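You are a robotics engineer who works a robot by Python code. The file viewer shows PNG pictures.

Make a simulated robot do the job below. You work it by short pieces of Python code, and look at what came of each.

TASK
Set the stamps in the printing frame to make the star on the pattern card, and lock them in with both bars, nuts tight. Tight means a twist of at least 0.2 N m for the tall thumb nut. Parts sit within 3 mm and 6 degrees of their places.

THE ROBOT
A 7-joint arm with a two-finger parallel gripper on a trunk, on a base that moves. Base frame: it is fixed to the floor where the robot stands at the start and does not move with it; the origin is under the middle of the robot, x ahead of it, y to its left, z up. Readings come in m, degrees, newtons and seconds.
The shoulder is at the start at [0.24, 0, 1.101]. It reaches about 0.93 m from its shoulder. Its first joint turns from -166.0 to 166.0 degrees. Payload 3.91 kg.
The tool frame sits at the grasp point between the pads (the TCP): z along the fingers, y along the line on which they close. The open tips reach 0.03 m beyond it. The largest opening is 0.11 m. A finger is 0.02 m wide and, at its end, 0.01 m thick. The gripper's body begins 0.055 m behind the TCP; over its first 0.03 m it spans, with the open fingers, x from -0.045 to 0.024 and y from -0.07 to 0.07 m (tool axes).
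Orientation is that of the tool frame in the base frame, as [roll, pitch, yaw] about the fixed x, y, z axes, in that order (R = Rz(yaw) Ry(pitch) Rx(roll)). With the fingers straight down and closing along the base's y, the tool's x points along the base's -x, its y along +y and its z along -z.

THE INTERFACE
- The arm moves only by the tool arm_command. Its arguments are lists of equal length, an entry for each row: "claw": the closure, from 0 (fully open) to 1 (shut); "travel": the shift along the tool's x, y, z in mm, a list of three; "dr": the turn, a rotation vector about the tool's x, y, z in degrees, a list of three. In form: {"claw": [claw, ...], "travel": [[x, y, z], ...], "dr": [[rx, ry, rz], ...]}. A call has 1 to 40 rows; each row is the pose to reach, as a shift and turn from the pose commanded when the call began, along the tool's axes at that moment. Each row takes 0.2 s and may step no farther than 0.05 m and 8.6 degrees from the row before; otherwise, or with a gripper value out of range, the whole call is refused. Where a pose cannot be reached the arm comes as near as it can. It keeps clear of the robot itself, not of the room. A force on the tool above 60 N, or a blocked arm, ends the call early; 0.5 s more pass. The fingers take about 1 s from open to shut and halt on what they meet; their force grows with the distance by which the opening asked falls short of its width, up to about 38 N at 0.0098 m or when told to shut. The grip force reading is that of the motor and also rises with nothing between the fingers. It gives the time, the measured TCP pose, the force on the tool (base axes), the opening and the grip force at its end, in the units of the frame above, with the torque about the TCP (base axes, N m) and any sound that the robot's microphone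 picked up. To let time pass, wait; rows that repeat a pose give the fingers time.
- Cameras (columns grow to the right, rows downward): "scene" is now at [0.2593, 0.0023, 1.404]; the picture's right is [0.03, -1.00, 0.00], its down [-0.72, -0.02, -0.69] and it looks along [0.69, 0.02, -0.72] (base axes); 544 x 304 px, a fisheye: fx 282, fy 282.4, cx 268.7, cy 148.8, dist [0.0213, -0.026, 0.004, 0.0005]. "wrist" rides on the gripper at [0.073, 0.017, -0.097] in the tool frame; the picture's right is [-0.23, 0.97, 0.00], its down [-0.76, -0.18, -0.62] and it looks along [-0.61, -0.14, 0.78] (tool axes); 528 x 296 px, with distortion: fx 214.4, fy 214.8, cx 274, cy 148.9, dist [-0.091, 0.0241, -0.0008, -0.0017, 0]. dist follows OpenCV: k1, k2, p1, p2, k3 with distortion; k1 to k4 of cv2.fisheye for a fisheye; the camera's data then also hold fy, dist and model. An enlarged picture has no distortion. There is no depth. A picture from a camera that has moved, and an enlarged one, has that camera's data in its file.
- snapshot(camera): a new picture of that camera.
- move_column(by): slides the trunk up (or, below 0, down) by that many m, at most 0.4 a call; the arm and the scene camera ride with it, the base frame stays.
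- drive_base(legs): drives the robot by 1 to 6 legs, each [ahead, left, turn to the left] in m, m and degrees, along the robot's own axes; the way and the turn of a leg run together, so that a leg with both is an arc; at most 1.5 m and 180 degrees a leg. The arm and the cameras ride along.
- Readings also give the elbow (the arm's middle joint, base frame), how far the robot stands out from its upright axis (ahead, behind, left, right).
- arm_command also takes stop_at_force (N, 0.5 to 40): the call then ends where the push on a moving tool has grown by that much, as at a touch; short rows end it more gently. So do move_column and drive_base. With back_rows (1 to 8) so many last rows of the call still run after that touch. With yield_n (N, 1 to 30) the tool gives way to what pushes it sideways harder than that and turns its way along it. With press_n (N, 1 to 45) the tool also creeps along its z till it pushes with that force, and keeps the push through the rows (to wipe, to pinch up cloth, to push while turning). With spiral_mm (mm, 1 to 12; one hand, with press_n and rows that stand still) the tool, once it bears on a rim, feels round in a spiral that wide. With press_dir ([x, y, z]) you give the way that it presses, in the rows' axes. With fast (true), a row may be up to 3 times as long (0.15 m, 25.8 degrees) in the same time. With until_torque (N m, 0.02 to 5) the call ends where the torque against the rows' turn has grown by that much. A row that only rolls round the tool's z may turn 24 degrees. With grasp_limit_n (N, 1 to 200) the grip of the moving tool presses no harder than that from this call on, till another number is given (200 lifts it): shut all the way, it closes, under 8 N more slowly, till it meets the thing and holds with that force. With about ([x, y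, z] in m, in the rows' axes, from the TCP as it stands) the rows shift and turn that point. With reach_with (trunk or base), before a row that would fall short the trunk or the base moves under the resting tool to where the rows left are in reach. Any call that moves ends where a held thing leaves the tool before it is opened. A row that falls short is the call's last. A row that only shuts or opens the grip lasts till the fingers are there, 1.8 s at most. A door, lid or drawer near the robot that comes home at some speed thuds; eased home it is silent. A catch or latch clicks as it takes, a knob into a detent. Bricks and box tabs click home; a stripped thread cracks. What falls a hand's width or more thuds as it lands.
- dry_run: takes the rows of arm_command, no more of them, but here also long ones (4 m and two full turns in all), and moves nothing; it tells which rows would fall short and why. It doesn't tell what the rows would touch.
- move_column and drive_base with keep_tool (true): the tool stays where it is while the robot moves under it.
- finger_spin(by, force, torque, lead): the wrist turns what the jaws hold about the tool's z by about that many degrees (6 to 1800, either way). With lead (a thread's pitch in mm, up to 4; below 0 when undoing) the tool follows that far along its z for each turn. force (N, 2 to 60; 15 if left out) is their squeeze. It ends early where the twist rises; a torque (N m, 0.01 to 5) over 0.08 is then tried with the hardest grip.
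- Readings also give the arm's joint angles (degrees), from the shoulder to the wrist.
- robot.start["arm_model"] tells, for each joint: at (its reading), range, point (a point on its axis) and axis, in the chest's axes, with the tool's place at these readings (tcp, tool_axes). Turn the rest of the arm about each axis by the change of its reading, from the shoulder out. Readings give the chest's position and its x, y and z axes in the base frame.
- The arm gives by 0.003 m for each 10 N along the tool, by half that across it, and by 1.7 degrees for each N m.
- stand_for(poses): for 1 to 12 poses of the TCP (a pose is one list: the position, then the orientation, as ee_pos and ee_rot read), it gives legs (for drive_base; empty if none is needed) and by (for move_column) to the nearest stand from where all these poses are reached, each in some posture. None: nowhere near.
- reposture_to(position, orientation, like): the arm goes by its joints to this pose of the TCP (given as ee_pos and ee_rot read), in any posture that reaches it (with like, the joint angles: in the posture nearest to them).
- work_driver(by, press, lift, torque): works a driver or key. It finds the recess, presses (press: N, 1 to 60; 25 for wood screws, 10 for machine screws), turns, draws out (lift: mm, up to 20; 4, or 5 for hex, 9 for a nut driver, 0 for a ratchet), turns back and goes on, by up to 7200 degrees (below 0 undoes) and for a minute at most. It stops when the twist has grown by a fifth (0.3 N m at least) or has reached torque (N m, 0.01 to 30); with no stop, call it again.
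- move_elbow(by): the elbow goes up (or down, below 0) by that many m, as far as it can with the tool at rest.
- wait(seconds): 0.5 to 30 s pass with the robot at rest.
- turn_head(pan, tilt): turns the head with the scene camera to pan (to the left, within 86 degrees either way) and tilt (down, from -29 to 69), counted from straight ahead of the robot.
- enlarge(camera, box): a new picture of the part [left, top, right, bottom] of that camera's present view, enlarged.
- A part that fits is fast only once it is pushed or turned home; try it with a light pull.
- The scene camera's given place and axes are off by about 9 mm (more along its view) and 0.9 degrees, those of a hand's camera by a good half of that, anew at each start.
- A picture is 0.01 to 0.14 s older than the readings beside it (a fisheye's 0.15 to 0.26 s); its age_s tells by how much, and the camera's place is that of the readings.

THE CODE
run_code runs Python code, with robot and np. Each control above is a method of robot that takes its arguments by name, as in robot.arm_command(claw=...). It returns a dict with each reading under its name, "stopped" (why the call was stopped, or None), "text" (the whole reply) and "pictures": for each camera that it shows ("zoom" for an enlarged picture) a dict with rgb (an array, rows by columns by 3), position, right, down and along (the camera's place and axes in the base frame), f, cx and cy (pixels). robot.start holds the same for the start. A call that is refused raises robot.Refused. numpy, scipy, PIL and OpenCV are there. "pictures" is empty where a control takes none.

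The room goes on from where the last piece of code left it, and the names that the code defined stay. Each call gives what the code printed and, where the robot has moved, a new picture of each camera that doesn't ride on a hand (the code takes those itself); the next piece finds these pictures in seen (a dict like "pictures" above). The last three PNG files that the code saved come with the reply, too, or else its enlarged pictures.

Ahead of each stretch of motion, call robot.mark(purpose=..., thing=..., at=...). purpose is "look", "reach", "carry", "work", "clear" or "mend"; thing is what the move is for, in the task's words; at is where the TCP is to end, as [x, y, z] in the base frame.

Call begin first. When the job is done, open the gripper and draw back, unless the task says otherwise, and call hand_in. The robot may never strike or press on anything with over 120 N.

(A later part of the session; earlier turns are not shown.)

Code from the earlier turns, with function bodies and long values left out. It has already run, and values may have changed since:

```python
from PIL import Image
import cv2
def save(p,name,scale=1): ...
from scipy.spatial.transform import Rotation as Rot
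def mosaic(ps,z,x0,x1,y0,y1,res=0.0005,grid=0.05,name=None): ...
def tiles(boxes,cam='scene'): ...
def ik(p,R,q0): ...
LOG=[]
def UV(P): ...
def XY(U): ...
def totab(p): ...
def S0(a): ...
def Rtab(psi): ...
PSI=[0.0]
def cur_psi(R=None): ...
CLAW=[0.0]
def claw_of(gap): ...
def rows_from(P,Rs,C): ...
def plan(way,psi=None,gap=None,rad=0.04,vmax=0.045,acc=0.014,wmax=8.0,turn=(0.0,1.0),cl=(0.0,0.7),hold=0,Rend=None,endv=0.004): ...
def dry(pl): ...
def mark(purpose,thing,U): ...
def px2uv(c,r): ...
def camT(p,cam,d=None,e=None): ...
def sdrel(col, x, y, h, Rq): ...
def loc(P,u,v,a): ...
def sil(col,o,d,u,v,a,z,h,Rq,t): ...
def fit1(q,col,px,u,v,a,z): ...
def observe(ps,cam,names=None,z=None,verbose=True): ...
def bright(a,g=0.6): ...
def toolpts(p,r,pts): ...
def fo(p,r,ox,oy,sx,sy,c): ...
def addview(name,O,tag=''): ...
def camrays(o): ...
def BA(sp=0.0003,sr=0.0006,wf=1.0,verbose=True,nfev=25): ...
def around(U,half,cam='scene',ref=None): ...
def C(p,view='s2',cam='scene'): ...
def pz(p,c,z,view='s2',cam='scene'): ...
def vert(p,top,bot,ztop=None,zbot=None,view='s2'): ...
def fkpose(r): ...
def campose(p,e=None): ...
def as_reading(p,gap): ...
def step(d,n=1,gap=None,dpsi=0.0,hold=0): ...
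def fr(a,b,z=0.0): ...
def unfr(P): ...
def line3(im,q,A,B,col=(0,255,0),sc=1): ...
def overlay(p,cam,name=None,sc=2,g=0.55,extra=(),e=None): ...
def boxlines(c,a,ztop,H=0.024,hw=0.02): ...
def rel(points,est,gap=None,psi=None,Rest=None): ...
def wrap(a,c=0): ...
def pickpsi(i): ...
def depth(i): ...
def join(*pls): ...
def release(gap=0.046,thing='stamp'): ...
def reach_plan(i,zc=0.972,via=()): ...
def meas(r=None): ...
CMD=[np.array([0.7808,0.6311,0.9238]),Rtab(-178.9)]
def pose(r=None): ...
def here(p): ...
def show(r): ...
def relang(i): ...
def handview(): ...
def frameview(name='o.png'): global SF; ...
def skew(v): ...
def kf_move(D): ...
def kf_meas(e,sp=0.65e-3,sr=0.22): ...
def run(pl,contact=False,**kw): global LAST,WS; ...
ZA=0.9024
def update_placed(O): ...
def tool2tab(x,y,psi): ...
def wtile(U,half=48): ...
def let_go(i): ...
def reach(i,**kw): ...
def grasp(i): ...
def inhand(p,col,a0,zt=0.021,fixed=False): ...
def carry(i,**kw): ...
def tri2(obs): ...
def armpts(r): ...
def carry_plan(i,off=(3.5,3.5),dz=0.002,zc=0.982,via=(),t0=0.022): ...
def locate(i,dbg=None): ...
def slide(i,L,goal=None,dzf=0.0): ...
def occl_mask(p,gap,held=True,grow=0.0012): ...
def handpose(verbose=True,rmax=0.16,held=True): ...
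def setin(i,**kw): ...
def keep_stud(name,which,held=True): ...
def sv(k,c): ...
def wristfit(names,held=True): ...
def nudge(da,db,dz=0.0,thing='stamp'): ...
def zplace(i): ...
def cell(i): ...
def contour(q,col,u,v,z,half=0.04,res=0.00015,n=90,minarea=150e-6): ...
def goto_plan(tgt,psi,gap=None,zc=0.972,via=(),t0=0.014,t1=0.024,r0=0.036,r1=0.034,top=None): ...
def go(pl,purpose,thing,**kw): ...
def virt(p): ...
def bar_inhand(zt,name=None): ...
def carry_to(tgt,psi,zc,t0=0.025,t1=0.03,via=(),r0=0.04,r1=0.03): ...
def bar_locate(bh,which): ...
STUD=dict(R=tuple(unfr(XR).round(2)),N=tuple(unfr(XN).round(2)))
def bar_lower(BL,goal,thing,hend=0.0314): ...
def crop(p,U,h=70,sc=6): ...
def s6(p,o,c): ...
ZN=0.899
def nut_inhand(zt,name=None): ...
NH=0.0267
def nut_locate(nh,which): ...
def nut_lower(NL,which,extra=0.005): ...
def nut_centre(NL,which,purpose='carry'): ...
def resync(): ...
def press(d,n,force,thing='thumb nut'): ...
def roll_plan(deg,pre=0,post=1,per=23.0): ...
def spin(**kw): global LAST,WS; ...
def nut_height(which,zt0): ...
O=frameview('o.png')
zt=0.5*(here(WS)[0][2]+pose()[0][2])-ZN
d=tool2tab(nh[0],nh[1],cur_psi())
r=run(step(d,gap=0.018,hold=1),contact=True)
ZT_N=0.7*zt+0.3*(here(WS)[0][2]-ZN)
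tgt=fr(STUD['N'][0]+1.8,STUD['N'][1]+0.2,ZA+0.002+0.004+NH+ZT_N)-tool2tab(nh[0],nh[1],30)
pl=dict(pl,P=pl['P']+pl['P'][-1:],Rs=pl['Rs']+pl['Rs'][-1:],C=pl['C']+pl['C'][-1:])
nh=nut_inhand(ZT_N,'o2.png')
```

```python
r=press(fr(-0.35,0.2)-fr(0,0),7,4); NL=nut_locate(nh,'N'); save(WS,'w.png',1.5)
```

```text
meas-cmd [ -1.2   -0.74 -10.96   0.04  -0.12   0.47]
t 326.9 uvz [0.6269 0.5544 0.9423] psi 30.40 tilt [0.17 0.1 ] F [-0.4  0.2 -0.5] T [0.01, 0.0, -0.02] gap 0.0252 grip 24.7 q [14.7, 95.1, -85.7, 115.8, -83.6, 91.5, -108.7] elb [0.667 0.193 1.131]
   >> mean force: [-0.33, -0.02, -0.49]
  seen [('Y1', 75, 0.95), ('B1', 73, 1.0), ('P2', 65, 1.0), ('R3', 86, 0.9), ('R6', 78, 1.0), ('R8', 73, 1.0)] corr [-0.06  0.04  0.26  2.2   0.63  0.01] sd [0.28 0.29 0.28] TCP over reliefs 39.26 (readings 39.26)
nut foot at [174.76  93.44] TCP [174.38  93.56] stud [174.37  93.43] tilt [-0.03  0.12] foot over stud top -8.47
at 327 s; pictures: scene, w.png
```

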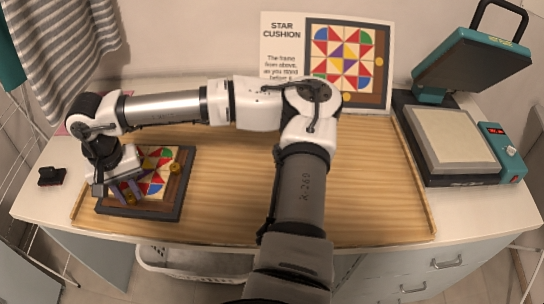

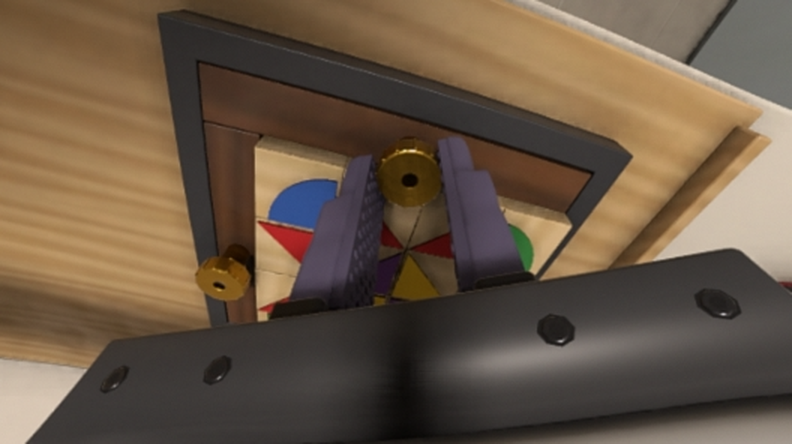

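```python
mark('work','thumb nut',pose()[0]-[0,0,0.005])
r=run(roll_plan(250,pre=2),contact=True,press_n=4,until_torque=0.15); resync()
NL=nut_locate(nh,'N'); F=UV(np.array(r['ft_force']))
assert r['stopped'] is None and NL[1]<-0.009
run(step([np.clip(F[0]*0.00012,-0.0004,0.0004),np.clip(F[1]*0.00012,-0.0004,0.0004),np.clip(F[2]*0.00022,0,0.0012)]),contact=True)
r=spin(by=1800,force=15,torque=0.3,lead=1.0); print(r['stopped']); nut_height('N',0.0193)
z=around(fr(174,93,0.91),25,ref=seen['scene']); save(z,'o.png',2)
```

```text
meas-cmd [-0.16 -1.37 -0.6   0.08 -0.01  0.02]
t 330.4 uvz [0.6274 0.5541 0.9415] psi -220.10 tilt [-0.01  0.14] F [0.2 0.  3.5] T [-0.03, 0.01, 0.06] gap 0.0247 grip 22.4 q [14.2, 113.5, -97.7, 115.9, -71.5, 73.3, 137.8] elb [0.639 0.204 1.235]
  seen [('Y1', 120, 1.0), ('B1', 120, 1.0), ('G1', 103, 1.0), ('R2', 120, 0.99), ('P1', 120, 1.0), ('P2', 120, 1.0), ('R3', 105, 1.0), ('R7', 120, 0.99), ('R8', 120, 1.0)] corr [-0.49  0.3  -0.45  0.65  1.5  -0.21] sd [0.15 0.12 0.15] TCP over reliefs 38.43 (readings 38.66)
nut foot at [174.28  93.93] TCP [174.31  93.69] stud [174.37  93.43] tilt [-0.07  0.13] foot over stud top -9.30
meas-cmd [-0.25 -1.39 -0.78  0.08 -0.03  0.01]
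t 330.8 uvz [0.6273 0.554  0.9415] psi -220.10 tilt [-0.01  0.14] F [0.4 1.  3.9] T [-0.02, 0.02, -0.05] gap 0.0247 grip 23.1 q [14.3, 111.7, -97.1, 116.0, -73.1, 74.4, 138.5] elb [0.643 0.205 1.231]
clock: 398.2
ee_pos: [0.7292, 0.4131, 0.9373]
ee_rot: [-180.0, 0.6, -73.2]
ft_force: [-0.3, -0.6, 0.6]
mean force: [0.38, -0.18, 0.19]
wrist_torque: [0.03, 0.0, 0.0]
finger_gap: 0.0388
grip_force: 0.0
joint angles: [11.5, 123.8, -106.5, 116.0, -63.3, 62.3, 154.4]
elbow: [0.6481, 0.0898, 1.2914]
trunk travel left (down, up): [-0.617, 0.066]
robot x, y, heading: [0.1209, 0.2293, -11.8]
stands out: [0.631, 0.34, 0.351, 0.34]
chest position: [0.2571, 0.2008, 1.1002]
chest axes: [[0.9793, -0.2026, 0.0], [0.2026, 0.9793, 0.0], [0.0, 0.0, 1.0]]
head pan, tilt: [1.4, 46.1]
fingers rolled: 1100.0
strokes: 7
t 398.2 uvz [0.6274 0.5557 0.9373] psi -241.20 tilt [-0.29  0.53] F [-0.2 -0.6  0.6] T [0.03, 0.0, 0.0] gap 0.0388 grip 0.0 q [11.5, 123.8, -106.5, 116.0, -63.3, 62.3, 154.4] elb [0.615 0.223 1.291]
   >> mean force: [0.38, -0.18, 0.19]
   >> fingers rolled: 1100.0
   >> strokes: 7
None
  seen [('Y1', 120, 1.0), ('B1', 120, 1.0), ('R2', 85, 0.88), ('P1', 120, 1.0), ('P2', 120, 1.0), ('Y2', 120, 1.0), ('R3', 76, 1.0), ('R6', 120, 1.0), ('R7', 120, 0.93), ('R8', 120, 1.0)] corr [-0.37  0.68 -3.27  2.83  1.62 -0.77] sd [0.14 0.12 0.18] TCP over reliefs 34.95 (readings 35.73)
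nut at du -0.70 dv 0.20, hole r 3.30 (zt 19.30)
TCP [174.54  93.07] nut top over reliefs 15.40 miss [0.13 0.03]
at 398 s; pictures: scene, o2.png, o.png
```

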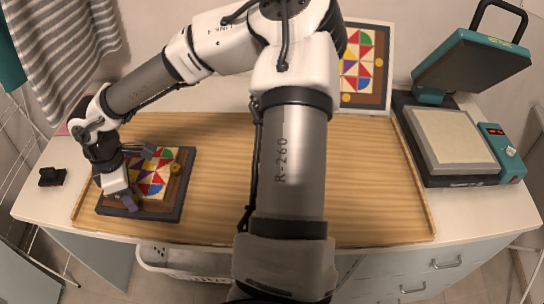

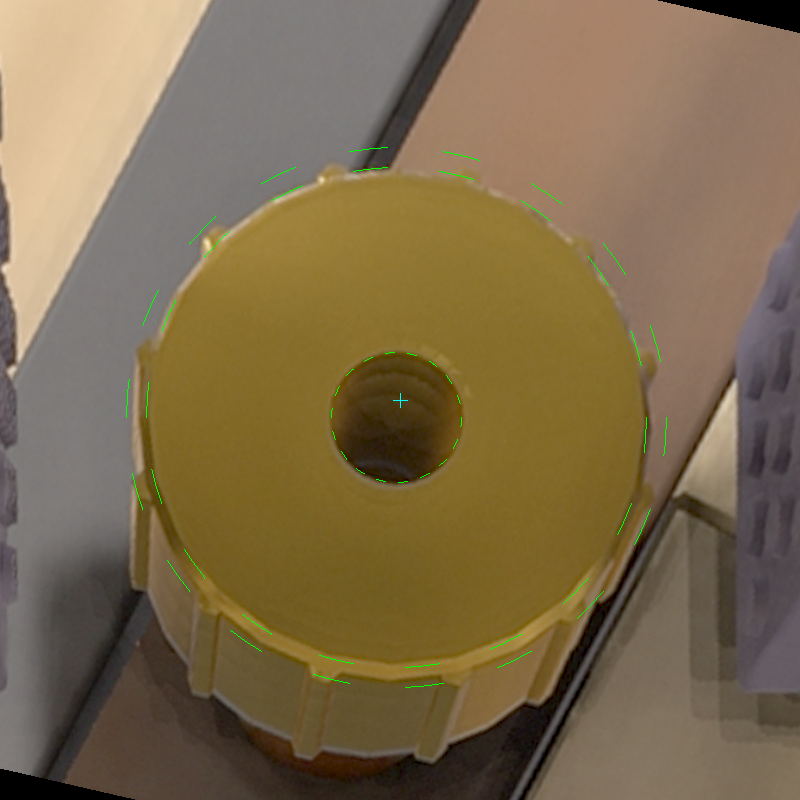

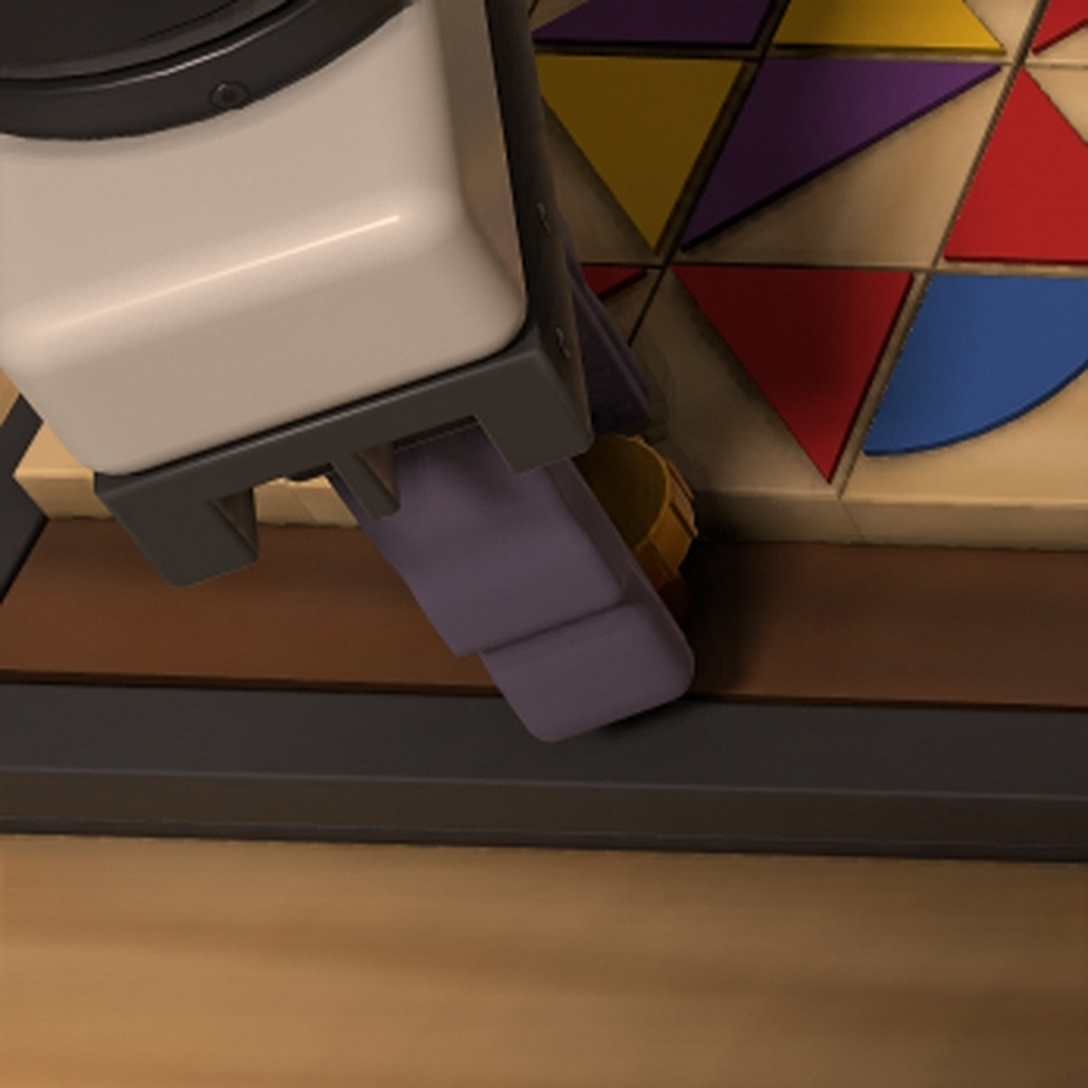

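```python
mark('work','thumb nut',pose()[0]-[0,0,0.001])
r=spin(by=900,force=15,torque=0.3,lead=1.0); print(r['stopped']); nut_height('N',0.0193)
z=around(fr(174,93,0.91),25,ref=seen['scene']); save(z,'o.png',2)
```

```text
clock: 460.4
ee_pos: [0.7273, 0.4123, 0.9359]
ee_rot: [-179.7, 0.6, -62.8]
ft_force: [0.0, -0.2, -0.2]
mean force: [-0.16, 0.13, 0.02]
wrist_torque: [-0.01, 0.0, 0.01]
finger_gap: 0.0389
grip_force: 0.0
joint angles: [11.6, 123.3, -106.3, 116.2, -64.0, 62.5, 144.5]
elbow: [0.6505, 0.0911, 1.2908]
trunk travel left (down, up): [-0.616, 0.067]
robot x, y, heading: [0.1209, 0.2293, -11.8]
stands out: [0.632, 0.34, 0.357, 0.34]
chest position: [0.2571, 0.2008, 1.1002]
chest axes: [[0.9793, -0.2026, 0.0], [0.2026, 0.9793, 0.0], [0.0, 0.0, 1.0]]
head pan, tilt: [1.4, 46.1]
fingers rolled: 530.0
strokes: 8
t 460.4 uvz [0.6257 0.5545 0.9359] psi -230.80 tilt [-0.15  0.65] F [ 0.  -0.2 -0.2] T [-0.01, 0.0, 0.01] gap 0.0389 grip 0.0 q [11.6, 123.3, -106.3, 116.2, -64.0, 62.5, 144.5] elb [0.617 0.224 1.291]
   >> mean force: [-0.16, 0.13, 0.02]
   >> fingers rolled: 530.0
   >> strokes: 8
None
  seen [('Y1', 120, 0.99), ('B1', 120, 1.0), ('G1', 68, 1.0), ('R2', 120, 1.0), ('P1', 120, 1.0), ('P2', 120, 1.0), ('Y2', 120, 1.0), ('R3', 88, 1.0), ('R7', 120, 0.97), ('R8', 120, 1.0)] corr [-0.29 -0.11 -1.48  1.97  0.2  -0.43] sd [0.14 0.12 0.17] TCP over reliefs 33.52 (readings 33.97)
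nut at du 0.15 dv -0.15, hole r 3.30 (zt 19.30)
TCP [174.72  93.27] nut top over reliefs 15.31 miss [0.11 0.05]
at 460 s; pictures: scene, o2.png, o.png
```

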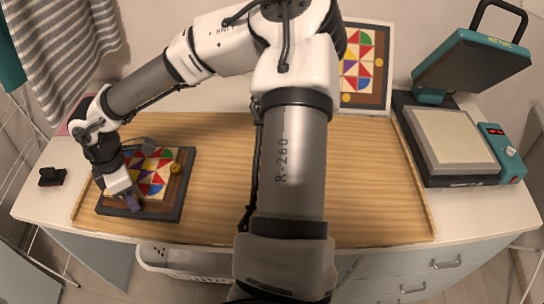

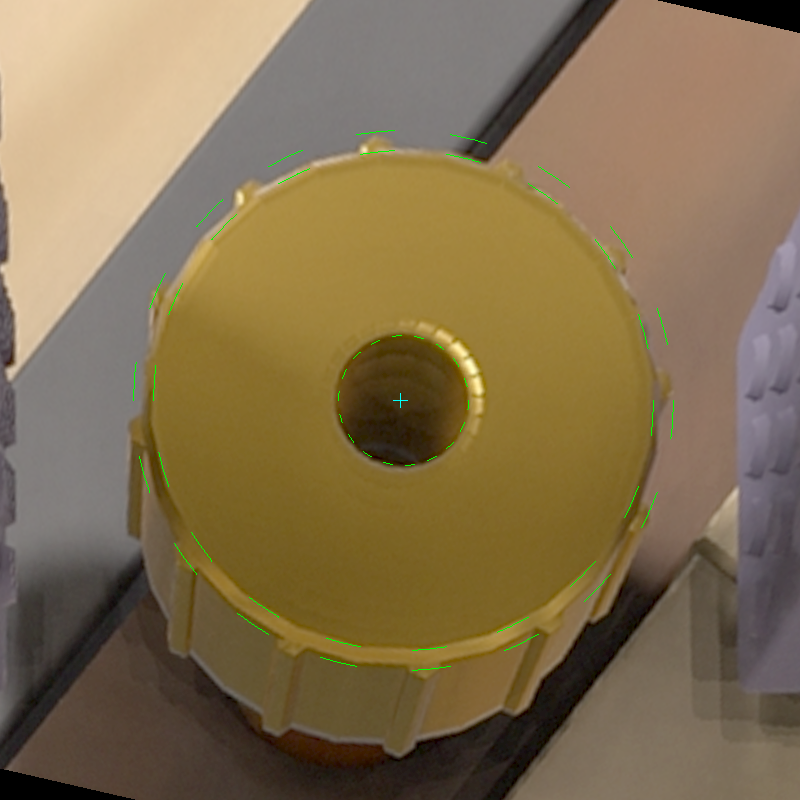

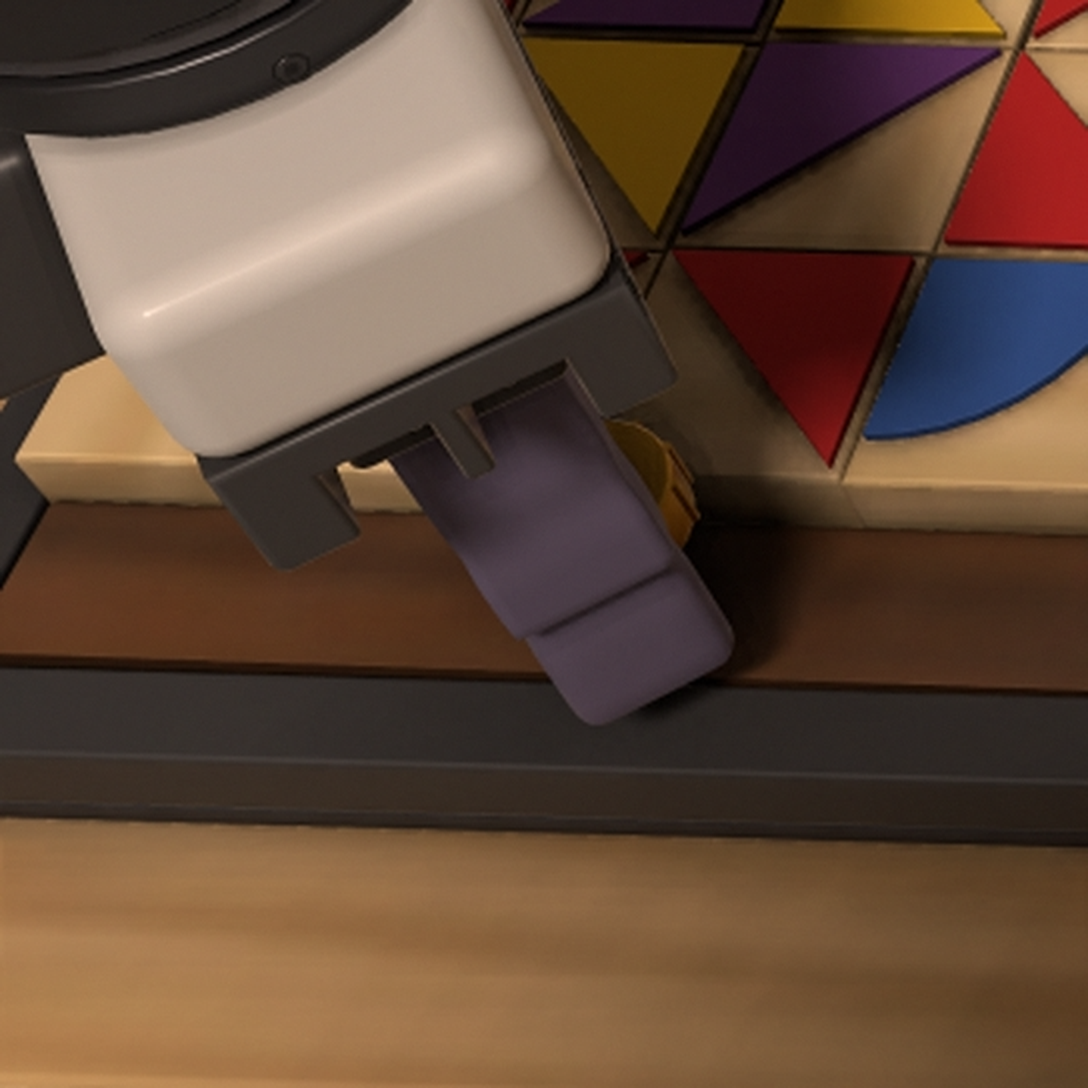

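```python
def windback(deg,d=(0,0,0),gap=None):
    p0,R0=pose(); ps0=cur_psi(R0); n=int(np.ceil(deg/8.0))+1; w=np.r_[0.5,np.ones(n-2),0.5]; f=np.cumsum(w)/w.sum()
    e0=Rot.from_matrix(R0@Rtab(ps0).T).as_rotvec(); c=CLAW[0] if gap is None else claw_of(gap)
    return dict(P=[p0+np.array(d)*x for x in f],Rs=[Rot.from_rotvec(e0*(1-x)*1.0+e0*x*0.3).as_matrix()@Rtab(ps0+deg*x) for x in f],C=[c]*n,psi=ps0+deg)
mark('work','thumb nut',pose()[0]+[0,0,0.001])
run(windback(100,d=(0.0003,0,0.001)),contact=True); nut_height('N',0.0193)
nb=Image.open('o2.png').copy()
run(step([0,0,0],gap=0.0),contact=True); nut_inhand(0.0193,'o.png')
```

```text
meas-cmd [ 1.51 -0.16 -0.04 -0.26  0.04  0.23]
t 463.6 uvz [0.6279 0.555  0.9373] psi -130.50 tilt [-0.13 -0.15] F [-0.3  1.  -0.3] T [0.03, 0.01, 0.0] gap 0.0389 grip 0.1 q [14.7, 102.9, -91.9, 115.6, -79.0, 82.9, 50.9] elb [0.658 0.198 1.183]
  seen [('B1', 94, 1.0), ('R3', 120, 1.0), ('R6', 120, 1.0), ('R8', 103, 1.0)] corr [ 0.15  0.14 -0.39  1.74  0.82  0.42] sd [0.17 0.16 0.16] TCP over reliefs 35.37 (readings 34.95)
nut at du 0.40 dv -0.40, hole r 3.40 (zt 19.30)
TCP [173.73  93.46] nut top over reliefs 16.06 miss [-0.05  0.07]
meas-cmd [ 1.36  0.65  0.2  -0.16  0.06  0.22]
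t 464.4 uvz [0.628  0.5561 0.9379] psi -130.50 tilt [-0.14 -0.01] F [-1.1  1.   0.7] T [0.09, 0.07, 0.03] gap 0.0247 grip 37.6 q [14.7, 102.8, -91.9, 115.7, -79.0, 82.8, 51.0] elb [0.658 0.198 1.183]
   >> mean force: [-0.53, 0.7, -0.01]
nut at du 0.75 dv 0.20, hole r 3.40 (zt 19.30)
at 464 s; pictures: scene, o2.png, o.png
```

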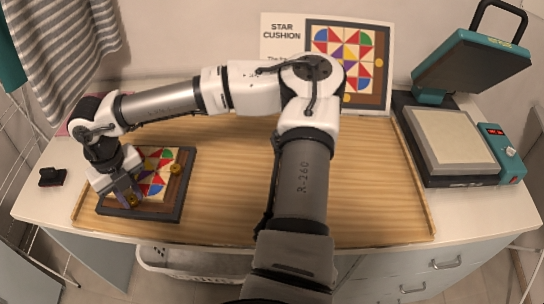

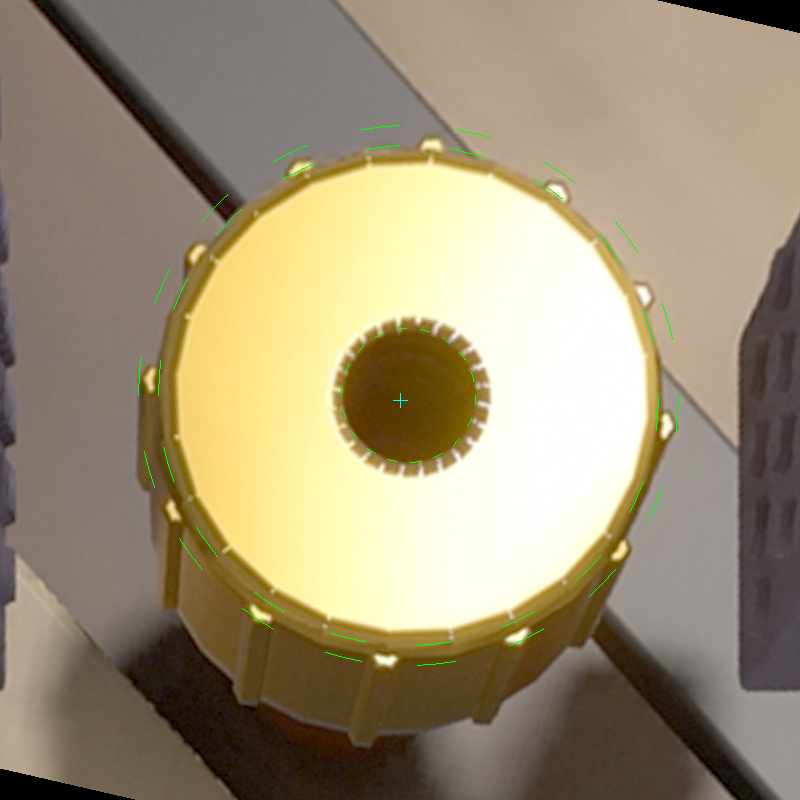

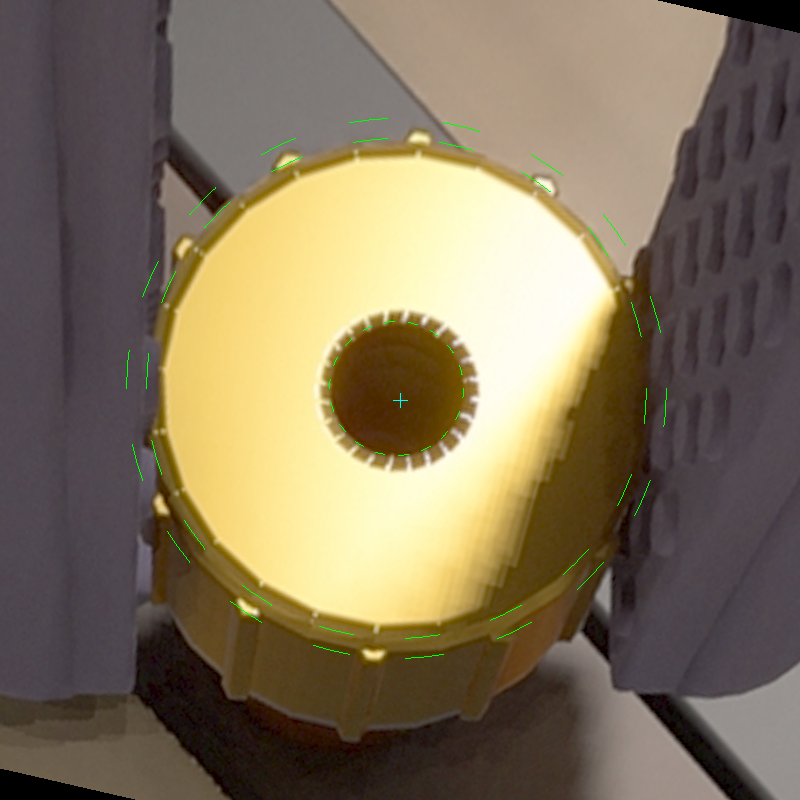

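```python
def slow_roll(deg,per=2.0,hold=2):
    p0,R0=pose(); n=int(np.ceil(deg/per)); a=np.r_[np.arange(1,n+1)*deg/n,np.full(hold,deg)]
    return dict(P=[p0]*len(a),Rs=[R0@Rot.from_euler('z',x,degrees=True).as_matrix() for x in a],C=[CLAW[0]]*len(a),psi=PSI[0]-deg)
def roll_run(pl,**kw):
    r=run(pl,contact=True,**kw)
    if r['stopped']:
        P,R=here(WS); CMD[1]=R; PSI[0]=wrap(cur_psi(R),pl['psi'])
    return r
mark('work','thumb nut',pose()[0])
r=roll_run(slow_roll(12),until_torque=0.3); nut_inhand(0.0193,'o2.png')
```

```text
meas-cmd [ 1.22  0.2   0.37 -0.17  0.1   0.32]
t 466.5 uvz [0.6277 0.5556 0.9379] psi -142.50 tilt [-0.14  0.02] F [ 0.8 -0.4  0.2] T [0.0, 0.0, 0.08] gap 0.0248 grip 38.3 q [14.7, 103.8, -92.4, 115.8, -78.5, 81.9, 62.7] elb [0.658 0.198 1.186]
   >> mean force: [0.23, 0.61, -0.07]
nut at du 0.20 dv 0.20, hole r 3.40 (zt 19.30)
at 467 s; pictures: scene, o2.png
```

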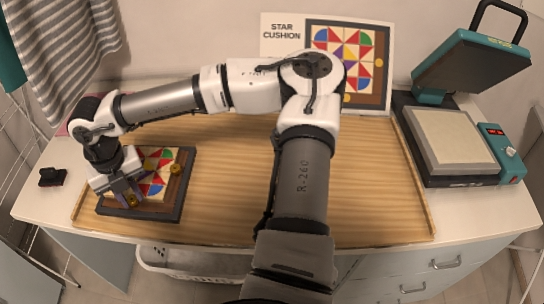

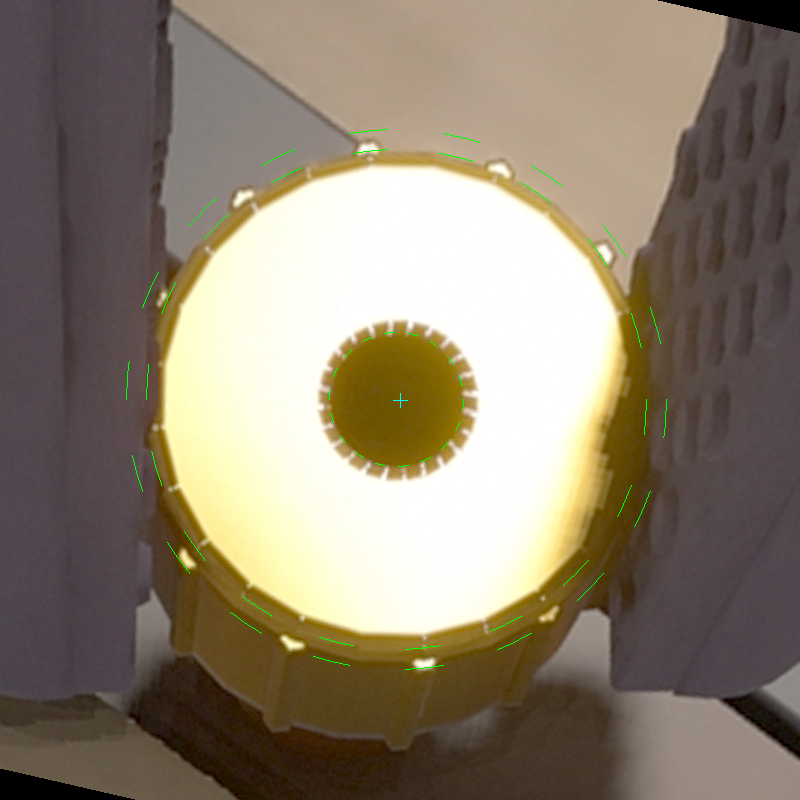

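```python
T=[robot.wait(seconds=0.5)['wrist_torque'] for _ in range(3)]; print(T)
print('free-hand twist readings: mean %.3f sd %.3f'%(np.mean([l['wrist_torque'][2] for l in LOG[:90]]),np.std([l['wrist_torque'][2] for l in LOG[:90]])))
mark('work','thumb nut',pose()[0])
r=roll_run(slow_roll(40,per=8,hold=0),until_torque=0.25); nut_inhand(0.0193,'o2.png')
```

```text
[[-0.07, -0.03, 0.1], [-0.17, -0.09, 0.02], [-0.1, -0.06, -0.12]]
free-hand twist readings: mean 0.000 sd 0.021
t 469.0 uvz [0.6277 0.5555 0.9379] psi -152.10 tilt [-0.18  0.13] F [-0.8 -0.5  0.8] T [-0.04, 0.0, -0.17] gap 0.0244 grip 37.4 q [14.7, 103.9, -92.5, 115.8, -78.4, 81.8, 72.5] elb [0.662 0.199 1.185]
   >> stopped in row 3: the torque grew by the amount asked; the commanded pose is now the measured one
nut at du 0.15 dv 0.20, hole r 3.40 (zt 19.30)
at 469 s; pictures: scene, o2.png
```

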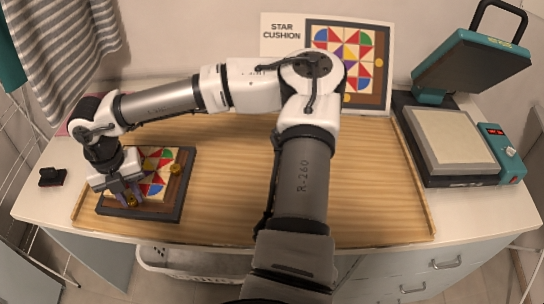

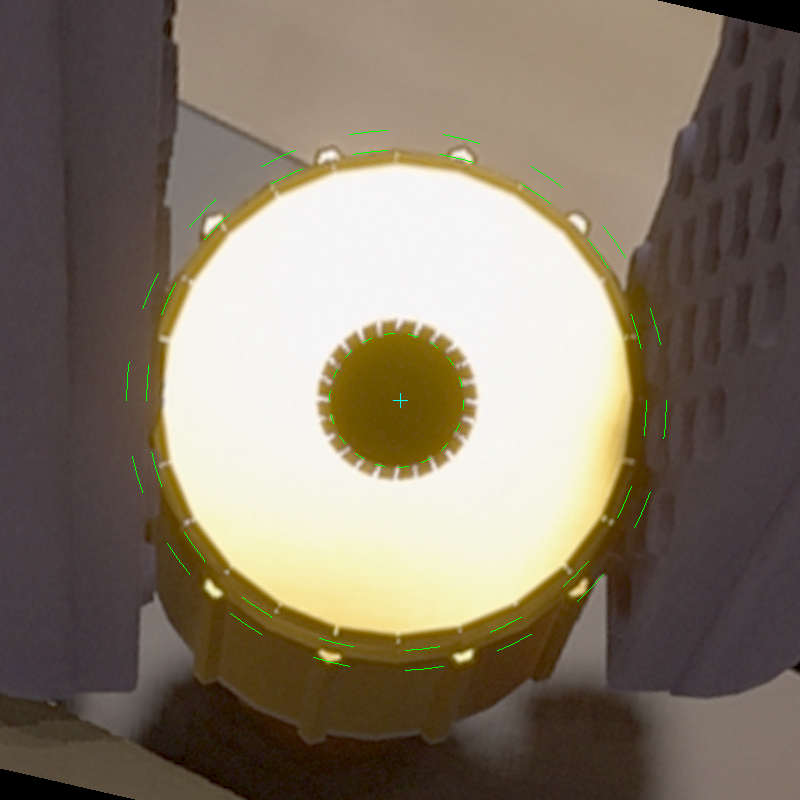

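```python
RR=[robot.wait(seconds=0.5) for _ in range(10)]
T=np.array([x['wrist_torque'] for x in RR]); print(T.T); print(T.mean(0),T.std(0))
print([x['finger_gap'] for x in RR],[x['grip_force'] for x in RR]); print(np.array([x['ft_force'] for x in RR]).T); print([x['ee_rot'] for x in RR])
LAST=RR[-1]; WS=robot.snapshot(camera='wrist')['pictures']['wrist']; nut_inhand(0.0193,'o2.png')
```

```text
[[-0.04 -0.2  -0.21 -0.06  0.14  0.19  0.1  -0.2  -0.22 -0.13]
 [ 0.   -0.07 -0.07 -0.06  0.06  0.09  0.06 -0.03 -0.01 -0.09]
 [-0.17 -0.06 -0.01 -0.05 -0.07 -0.04  0.04  0.02  0.01 -0.01]]
[-0.063 -0.012 -0.034] [0.1485 0.0603 0.0568]
[0.0244, 0.0244, 0.0244, 0.0244, 0.0244, 0.0244, 0.0244, 0.0244, 0.0244, 0.0244] [37.8, 38.3, 37.2, 37.7, 38.0, 38.0, 38.0, 38.3, 38.1, 38.2]
[[-0.4 -1.   0.4 -0.6 -0.5  0.1  0.3 -0.8 -0.2 -1.2]
 [ 0.   0.6  0.  -0.1 -0.2  0.   1.   0.9  0.4  0.7]
 [ 0.2 -0.1 -0.2  0.9 -0.7  0.9 -0.6  0.  -0.2 -1. ]]
[[-179.8, 0.2, 15.9], [-179.8, 0.2, 16.0], [-179.8, 0.1, 16.1], [-179.8, 0.1, 16.1], [-179.8, 0.1, 16.1], [-179.8, 0.1, 16.1], [-179.8, 0.1, 16.1], [-179.8, 0.1, 16.1], [-179.8, 0.1, 16.1], [-179.8, 0.1, 16.1]]
nut at du 0.20 dv 0.15, hole r 3.40 (zt 19.30)
at 474 s; pictures: scene, o2.png
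```

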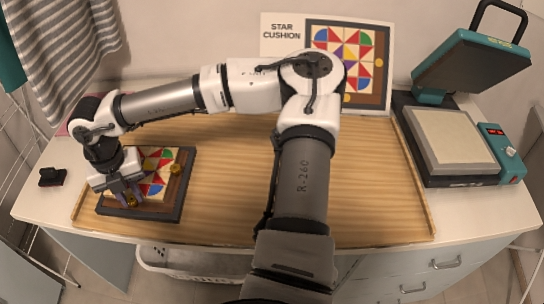

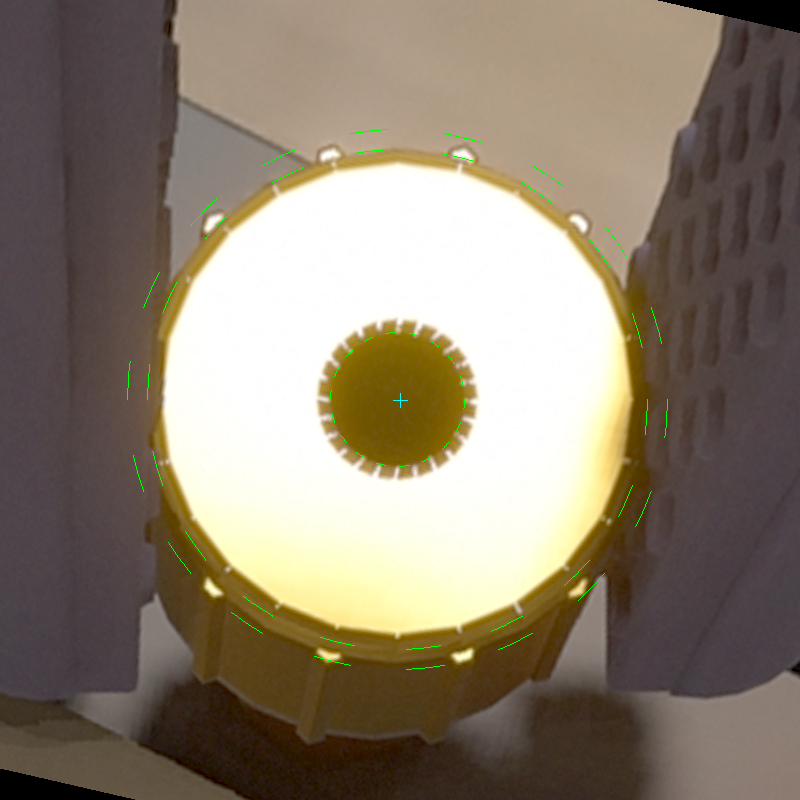

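```python
print(pose(), cur_psi())
s=robot.snapshot(camera='wrist')
print(s['text'][:1500])
WS=s['pictures']['wrist']
save(WS,'o1.png',2)
```

```text
(array([0.6275, 0.5552, 0.9377]), array([[ 0.884 ,  0.4675, -0.0028],
       [ 0.4675, -0.884 ,  0.0007],
       [-0.0021, -0.0019, -1.    ]])) -152.12801335537404
taken
at 474 s; pictures: o1.png
```

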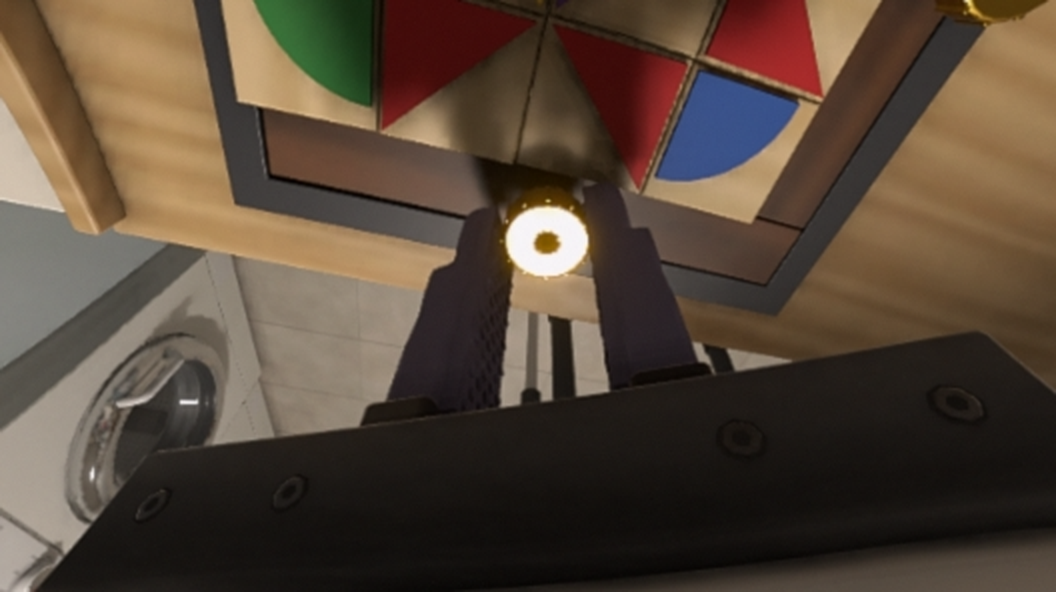

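```python
for l in LOG[-6:]:
    print(l['text'][:900]); print('---')
nut_inhand(0.0193,'o2.png')
```

```text
clock: 398.2
ee_pos: [0.7292, 0.4131, 0.9373]
ee_rot: [-180.0, 0.6, -73.2]
ft_force: [-0.3, -0.6, 0.6]
mean force: [0.38, -0.18, 0.19]
wrist_torque: [0.03, 0.0, 0.0]
finger_gap: 0.0388
grip_force: 0.0
joint angles: [11.5, 123.8, -106.5, 116.0, -63.3, 62.3, 154.4]
elbow: [0.6481, 0.0898, 1.2914]
trunk travel left (down, up): [-0.617, 0.066]
robot x, y, heading: [0.1209, 0.2293, -11.8]
stands out: [0.631, 0.34, 0.351, 0.34]
chest position: [0.2571, 0.2008, 1.1002]
chest axes: [[0.9793, -0.2026, 0.0], [0.2026, 0.9793, 0.0], [0.0, 0.0, 1.0]]
head pan, tilt: [1.4, 46.1]
fingers rolled: 1100.0
strokes: 7
---
clock: 460.4
ee_pos: [0.7273, 0.4123, 0.9359]
ee_rot: [-179.7, 0.6, -62.8]
ft_force: [0.0, -0.2, -0.2]
mean force: [-0.16, 0.13, 0.02]
wrist_torque: [-0.01, 0.0, 0.01]
finger_gap: 0.0389
grip_force: 0.0
joint angles: [11.6, 123.3, -106.3, 116.2, -64.0, 62.5, 144.5]
elbow: [0.6505, 0.0911, 1.2908]
trunk travel left (down, up): [-0.616, 0.067]
robot x, y, heading: [0.1209, 0.2293, -11.8]
stands out: [0.632, 0.34, 0.357, 0.34]
chest position: [0.2571, 0.2008, 1.1002]
chest axes: [[0.9793, -0.2026, 0.0], [0.2026, 0.9793, 0.0], [0.0, 0.0, 1.0]]
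head pan, tilt: [1.4, 46.1]
fingers rolled: 530.0
strokes: 8
---
clock: 463.6
ee_pos: [0.7296, 0.4123, 0.9373]
ee_rot: [180.0, 0.2, 37.5]
ft_force: [-0.1, 1.0, -0.3]
wrist_torque: [0.03, 0.01, 0.0]
finger_gap: 0.0389
grip_force: 0.1
joint angles: [14.7, 102.9, -91.9, 115.6, -79.0, 82.9, 50.9]
elbow: [0.6844, 0.0573, 1.1831]
joints allow a turn about the tool's z of: [120.0, -220.0]
trunk travel left (down, up): [-0.616, 0.067]
robot x, y, heading: [0.1209, 0.2293, -11.8]
stands out: [0.653, 0.34, 0.37, 0.34]
chest position: [0.2577, 0.2001, 1.102]
chest axes: [[0.9793, -0.2026, 0.0], [0.2026, 0.9793, 0.0001], [0.0, -0.0001, 1.0]]
head pan, tilt: [1.4, 46.1]
---
clock: 464.4
ee_pos: [0.7299, 0.4134, 0.9379]
ee_rot: [-179.9, 0.1, 37.5]
ft_force: [-0.9, 1.2, 0.7]
mean force: [-0.53, 0.7, -0.01]
wrist_torque: [0.09, 0.07, 0.03]
finger_gap: 0.0247
grip_force: 37.6
joint angles: [14.7, 102.8, -91.9, 115.7, -79.0, 82.8, 51.0]
elbow: [0.6844, 0.0573, 1.1831]
joints allow a turn about the tool's z of: [120.0, -220.0]
trunk travel left (down, up): [-0.616, 0.067]
robot x, y, heading: [0.1209, 0.2293, -11.8]
stands out: [0.653, 0.34, 0.371, 0.34]
chest position: [0.2577, 0.2003, 1.102]
chest axes: [[0.9793, -0.2026, 0.0001], [0.2026, 0.9793, -0.0001], [-0.0001, 0.0001, 1.0]]
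head pan, tilt: [1.4, 46.1]
---
clock: 466.5
ee_pos: [0.7295, 0.413, 0.9379]
ee_rot: [-179.9, 0.1, 25.5]
ft_force: [0.7, -0.6, 0.2]
mean force: [0.23, 0.61, -0.07]
wrist_torque: [0.0, 0.0, 0.08]
finger_gap: 0.0248
grip_force: 38.3
joint angles: [14.7, 103.8, -92.4, 115.8, -78.5, 81.9, 62.7]
elbow: [0.6849, 0.0571, 1.1856]
joints allow a turn about the tool's z of: [110.0, -230.0]
trunk travel left (down, up): [-0.616, 0.067]
robot x, y, heading: [0.1209, 0.2293, -11.8]
stands out: [0.654, 0.34, 0.362, 0.34]
chest position: [0.2577, 0.2002, 1.102]
chest axes: [[0.9793, -0.2026, 0.0], [0.2026, 0.9793, 0.0], [0.0, 0.0, 1.0]]
head pan, tilt: [1.4, 46.1]
---
clock: 469.0
ee_pos: [0.7295, 0.4129, 0.9379]
ee_rot: [-179.8, 0.1, 15.9]
ft_force: [-0.9, -0.3, 0.8]
wrist_torque: [-0.04, 0.0, -0.17]
finger_gap: 0.0244
grip_force: 37.4
joint angles: [14.7, 103.9, -92.5, 115.8, -78.4, 81.8, 72.5]
elbow: [0.6886, 0.0569, 1.1853]
joints allow a turn about the tool's z of: [100.0, -240.0]
trunk travel left (down, up): [-0.617, 0.066]
robot x, y, heading: [0.1209, 0.2293, -11.8]
stands out: [0.657, 0.34, 0.364, 0.34]
chest position: [0.2577, 0.2002, 1.1018]
chest axes: [[0.9793, -0.2027, 0.0], [0.2027, 0.9793, 0.0], [0.0, 0.0, 1.0]]
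head pan, tilt: [1.4, 46.1]
stopped in row 3: the torque grew by the amount asked; the commanded pose is now the measured one
---
nut at du 0.20 dv 0.15, hole r 3.40 (zt 19.30)
at 474 s; pictures: o2.png
```

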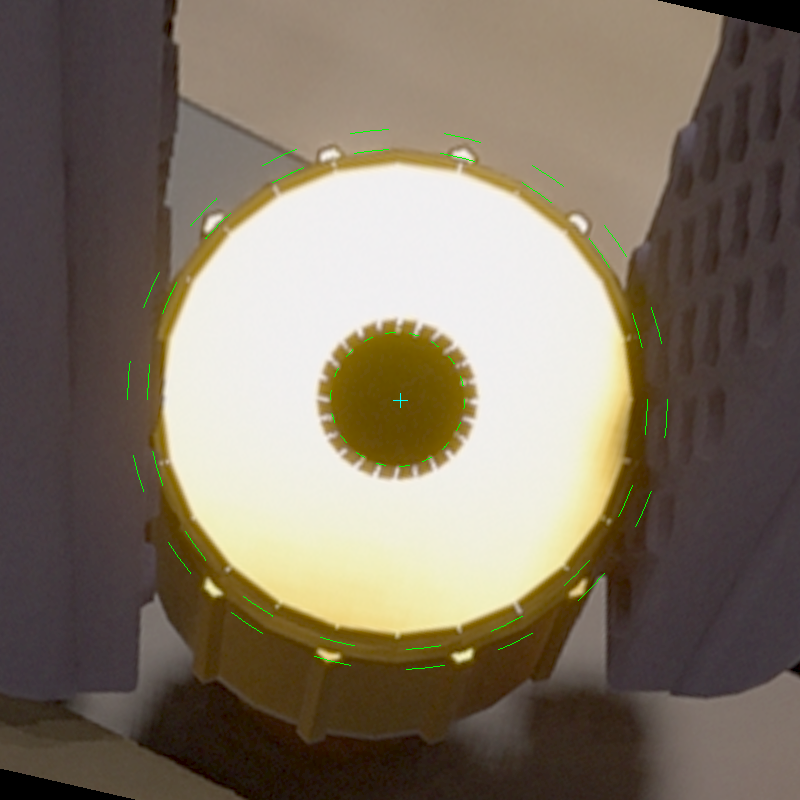

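```python
def rib_phase(zt=0.0193,name=None):
    p=tiles([(225,84,315,152)],'wrist')[0]; res=0.00005; hw=0.02
    raw=mosaic([virt(p)],-zt,-hw,hw,-hw,hw,res=res,grid=None)
    g=cv2.GaussianBlur(raw.astype(np.float32).mean(2),(0,0),1.5)
    m=(g>200).astype(np.uint8)
    m=cv2.morphologyEx(m,cv2.MORPH_OPEN,np.ones((15,15),np.uint8))
    cs,_=cv2.findContours(m,cv2.RETR_EXTERNAL,cv2.CHAIN_APPROX_NONE)
    if len(cs):
        c=max(cs,key=cv2.contourArea); (cx,cy),r=cv2.minEnclosingCircle(c)
    else: cx,cy,r=398,399,0
    if abs(r-235)>15: cx,cy=398,399
    th=np.radians(np.arange(-60,60,0.25)); out=[]
    for sgn in (-1,1):
        prof=np.mean([cv2.remap(g,(cx-sgn*rr*np.sin(th))[None].astype(np.float32),(cy+sgn*rr*np.cos(th))[None].astype(np.float32),cv2.INTER_LINEAR)[0] for rr in np.arange(248,262,2) + (0 if sgn<0 else 8)],0)
        prof=prof-cv2.GaussianBlur(prof[None],(0,0),16)[0]
        from scipy.signal import find_peaks
        pk,_=find_peaks(prof,height=prof.max()*0.35,distance=60)
        out.append(np.degrees(th[pk]).round(1))
    if name: Image.fromarray(bright(raw,0.55)).save(name)
    print('centre %.1f %.1f r %.1f'%(cx,cy,r),'ribs (cw from top) far',out[0],'near',out[1]); return out
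b=rib_phase()
y0=LAST['ee_rot'][2]
mark('work','thumb nut',pose()[0])
r=roll_run(slow_roll(40,per=10,hold=0),until_torque=0.35)
print(r['text'][:700]); print('hand turned',y0-r['ee_rot'][2])
a=rib_phase(name='o2.png')
```

```text
centre 396.9 397.5 r 233.9 ribs (cw from top) far [-46.5 -15.8  15.   47. ] near [-43.2 -15.5  13.8  45. ]
t 474.9 uvz [0.6278 0.5556 0.9378] psi -156.80 tilt [-0.22  0.01] F [-0.6  0.5  0.2] T [0.03, 0.0, -0.01] gap 0.0248 grip 37.8 q [14.7, 104.4, -92.8, 115.8, -78.1, 81.3, 77.0] elb [0.658 0.2   1.189]
   >> stopped in row 2: the torque grew by the amount asked; the commanded pose is now the measured one
clock: 474.9
ee_pos: [0.7296, 0.4129, 0.9378]
ee_rot: [-179.9, 0.2, 11.2]
ft_force: [-0.5, 0.6, 0.2]
wrist_torque: [0.03, 0.0, -0.01]
finger_gap: 0.0248
grip_force: 37.8
joint angles: [14.7, 104.4, -92.8, 115.8, -78.1, 81.3, 77.0]
elbow: [0.6854, 0.0585, 1.1888]
joints allow a turn about the tool's z of: [100.0, -250.0]
trunk travel left (down, up): [-0.617, 0.066]
robot x, y, heading: [0.1209, 0.2293, -11.8]
stands out: [0.658, 0.34, 0.364, 0.34]
chest position: [0.2577, 0.2002, 1.1018]
chest axes: [[0.9793, -0.2026, 0.0], [0.2026, 0.9793, 0.0], [0.0, 0.0, 1.0]]
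head pan, tilt: [1.4, 46.1]
stopped in row 2: the torque grew by the amount asked; the commanded pose is now the measured one
hand turned 4.900000000000002
centre 395.3 395.9 r 233.7 ribs (cw from top) far [-50.5 -20.5  11.2  41.2] near [-47.  -17.5  12.   40.8]
at 475 s; pictures: scene, o2.png
```

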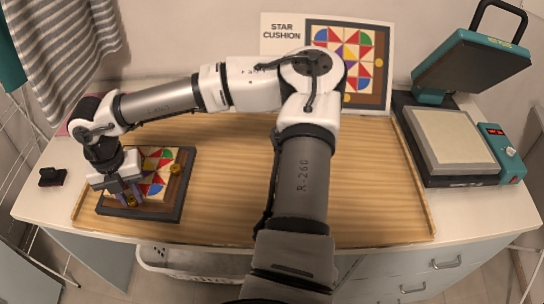

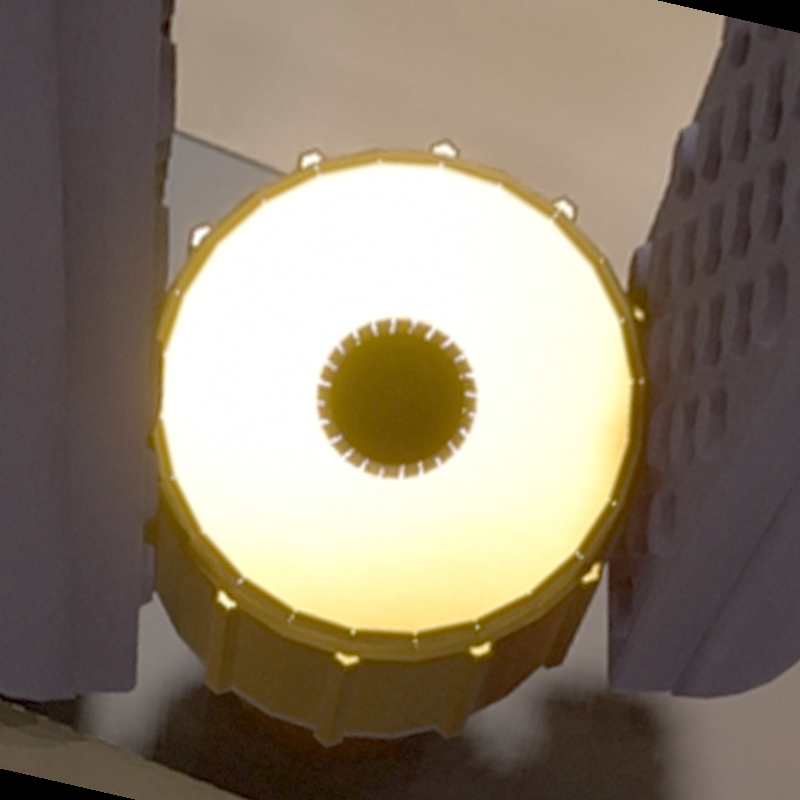

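```python
b=rib_phase()
y0=LAST['ee_rot'][2]
mark('work','thumb nut',pose()[0])
r=roll_run(slow_roll(24,per=12,hold=0),until_torque=0.6)
print('hand turned',y0-r['ee_rot'][2], r['wrist_torque'], [x for x in r['text'].split('\n') if 'sound' in x or 'stop' in x])
a=rib_phase(name='o2.png')
```

```text
centre 394.9 395.4 r 232.7 ribs (cw from top) far [-50.5 -20.2  11.2  41.5] near [-46.8 -17.5  11.8  40.5]
meas-cmd [-0.08 -0.39 -0.16  0.11 -0.14 -0.04]
t 475.7 uvz [0.6279 0.554  0.9368] psi -180.90 tilt [0.  0.1] F [ 0.6 -0.9  0.9] T [-0.04, 0.0, 0.11] gap 0.0243 grip 38.0 q [14.6, 106.4, -94.1, 115.9, -76.8, 79.3, 100.7] elb [0.653 0.2   1.203]
hand turned 24.1 [-0.04, 0.0, 0.11] []
centre 398.0 399.0 r 92.9 ribs (cw from top) far [-45.5 -15.5  17.2  47. ] near [-12.5  18.8  47.2]
at 476 s; pictures: scene, o2.png
```

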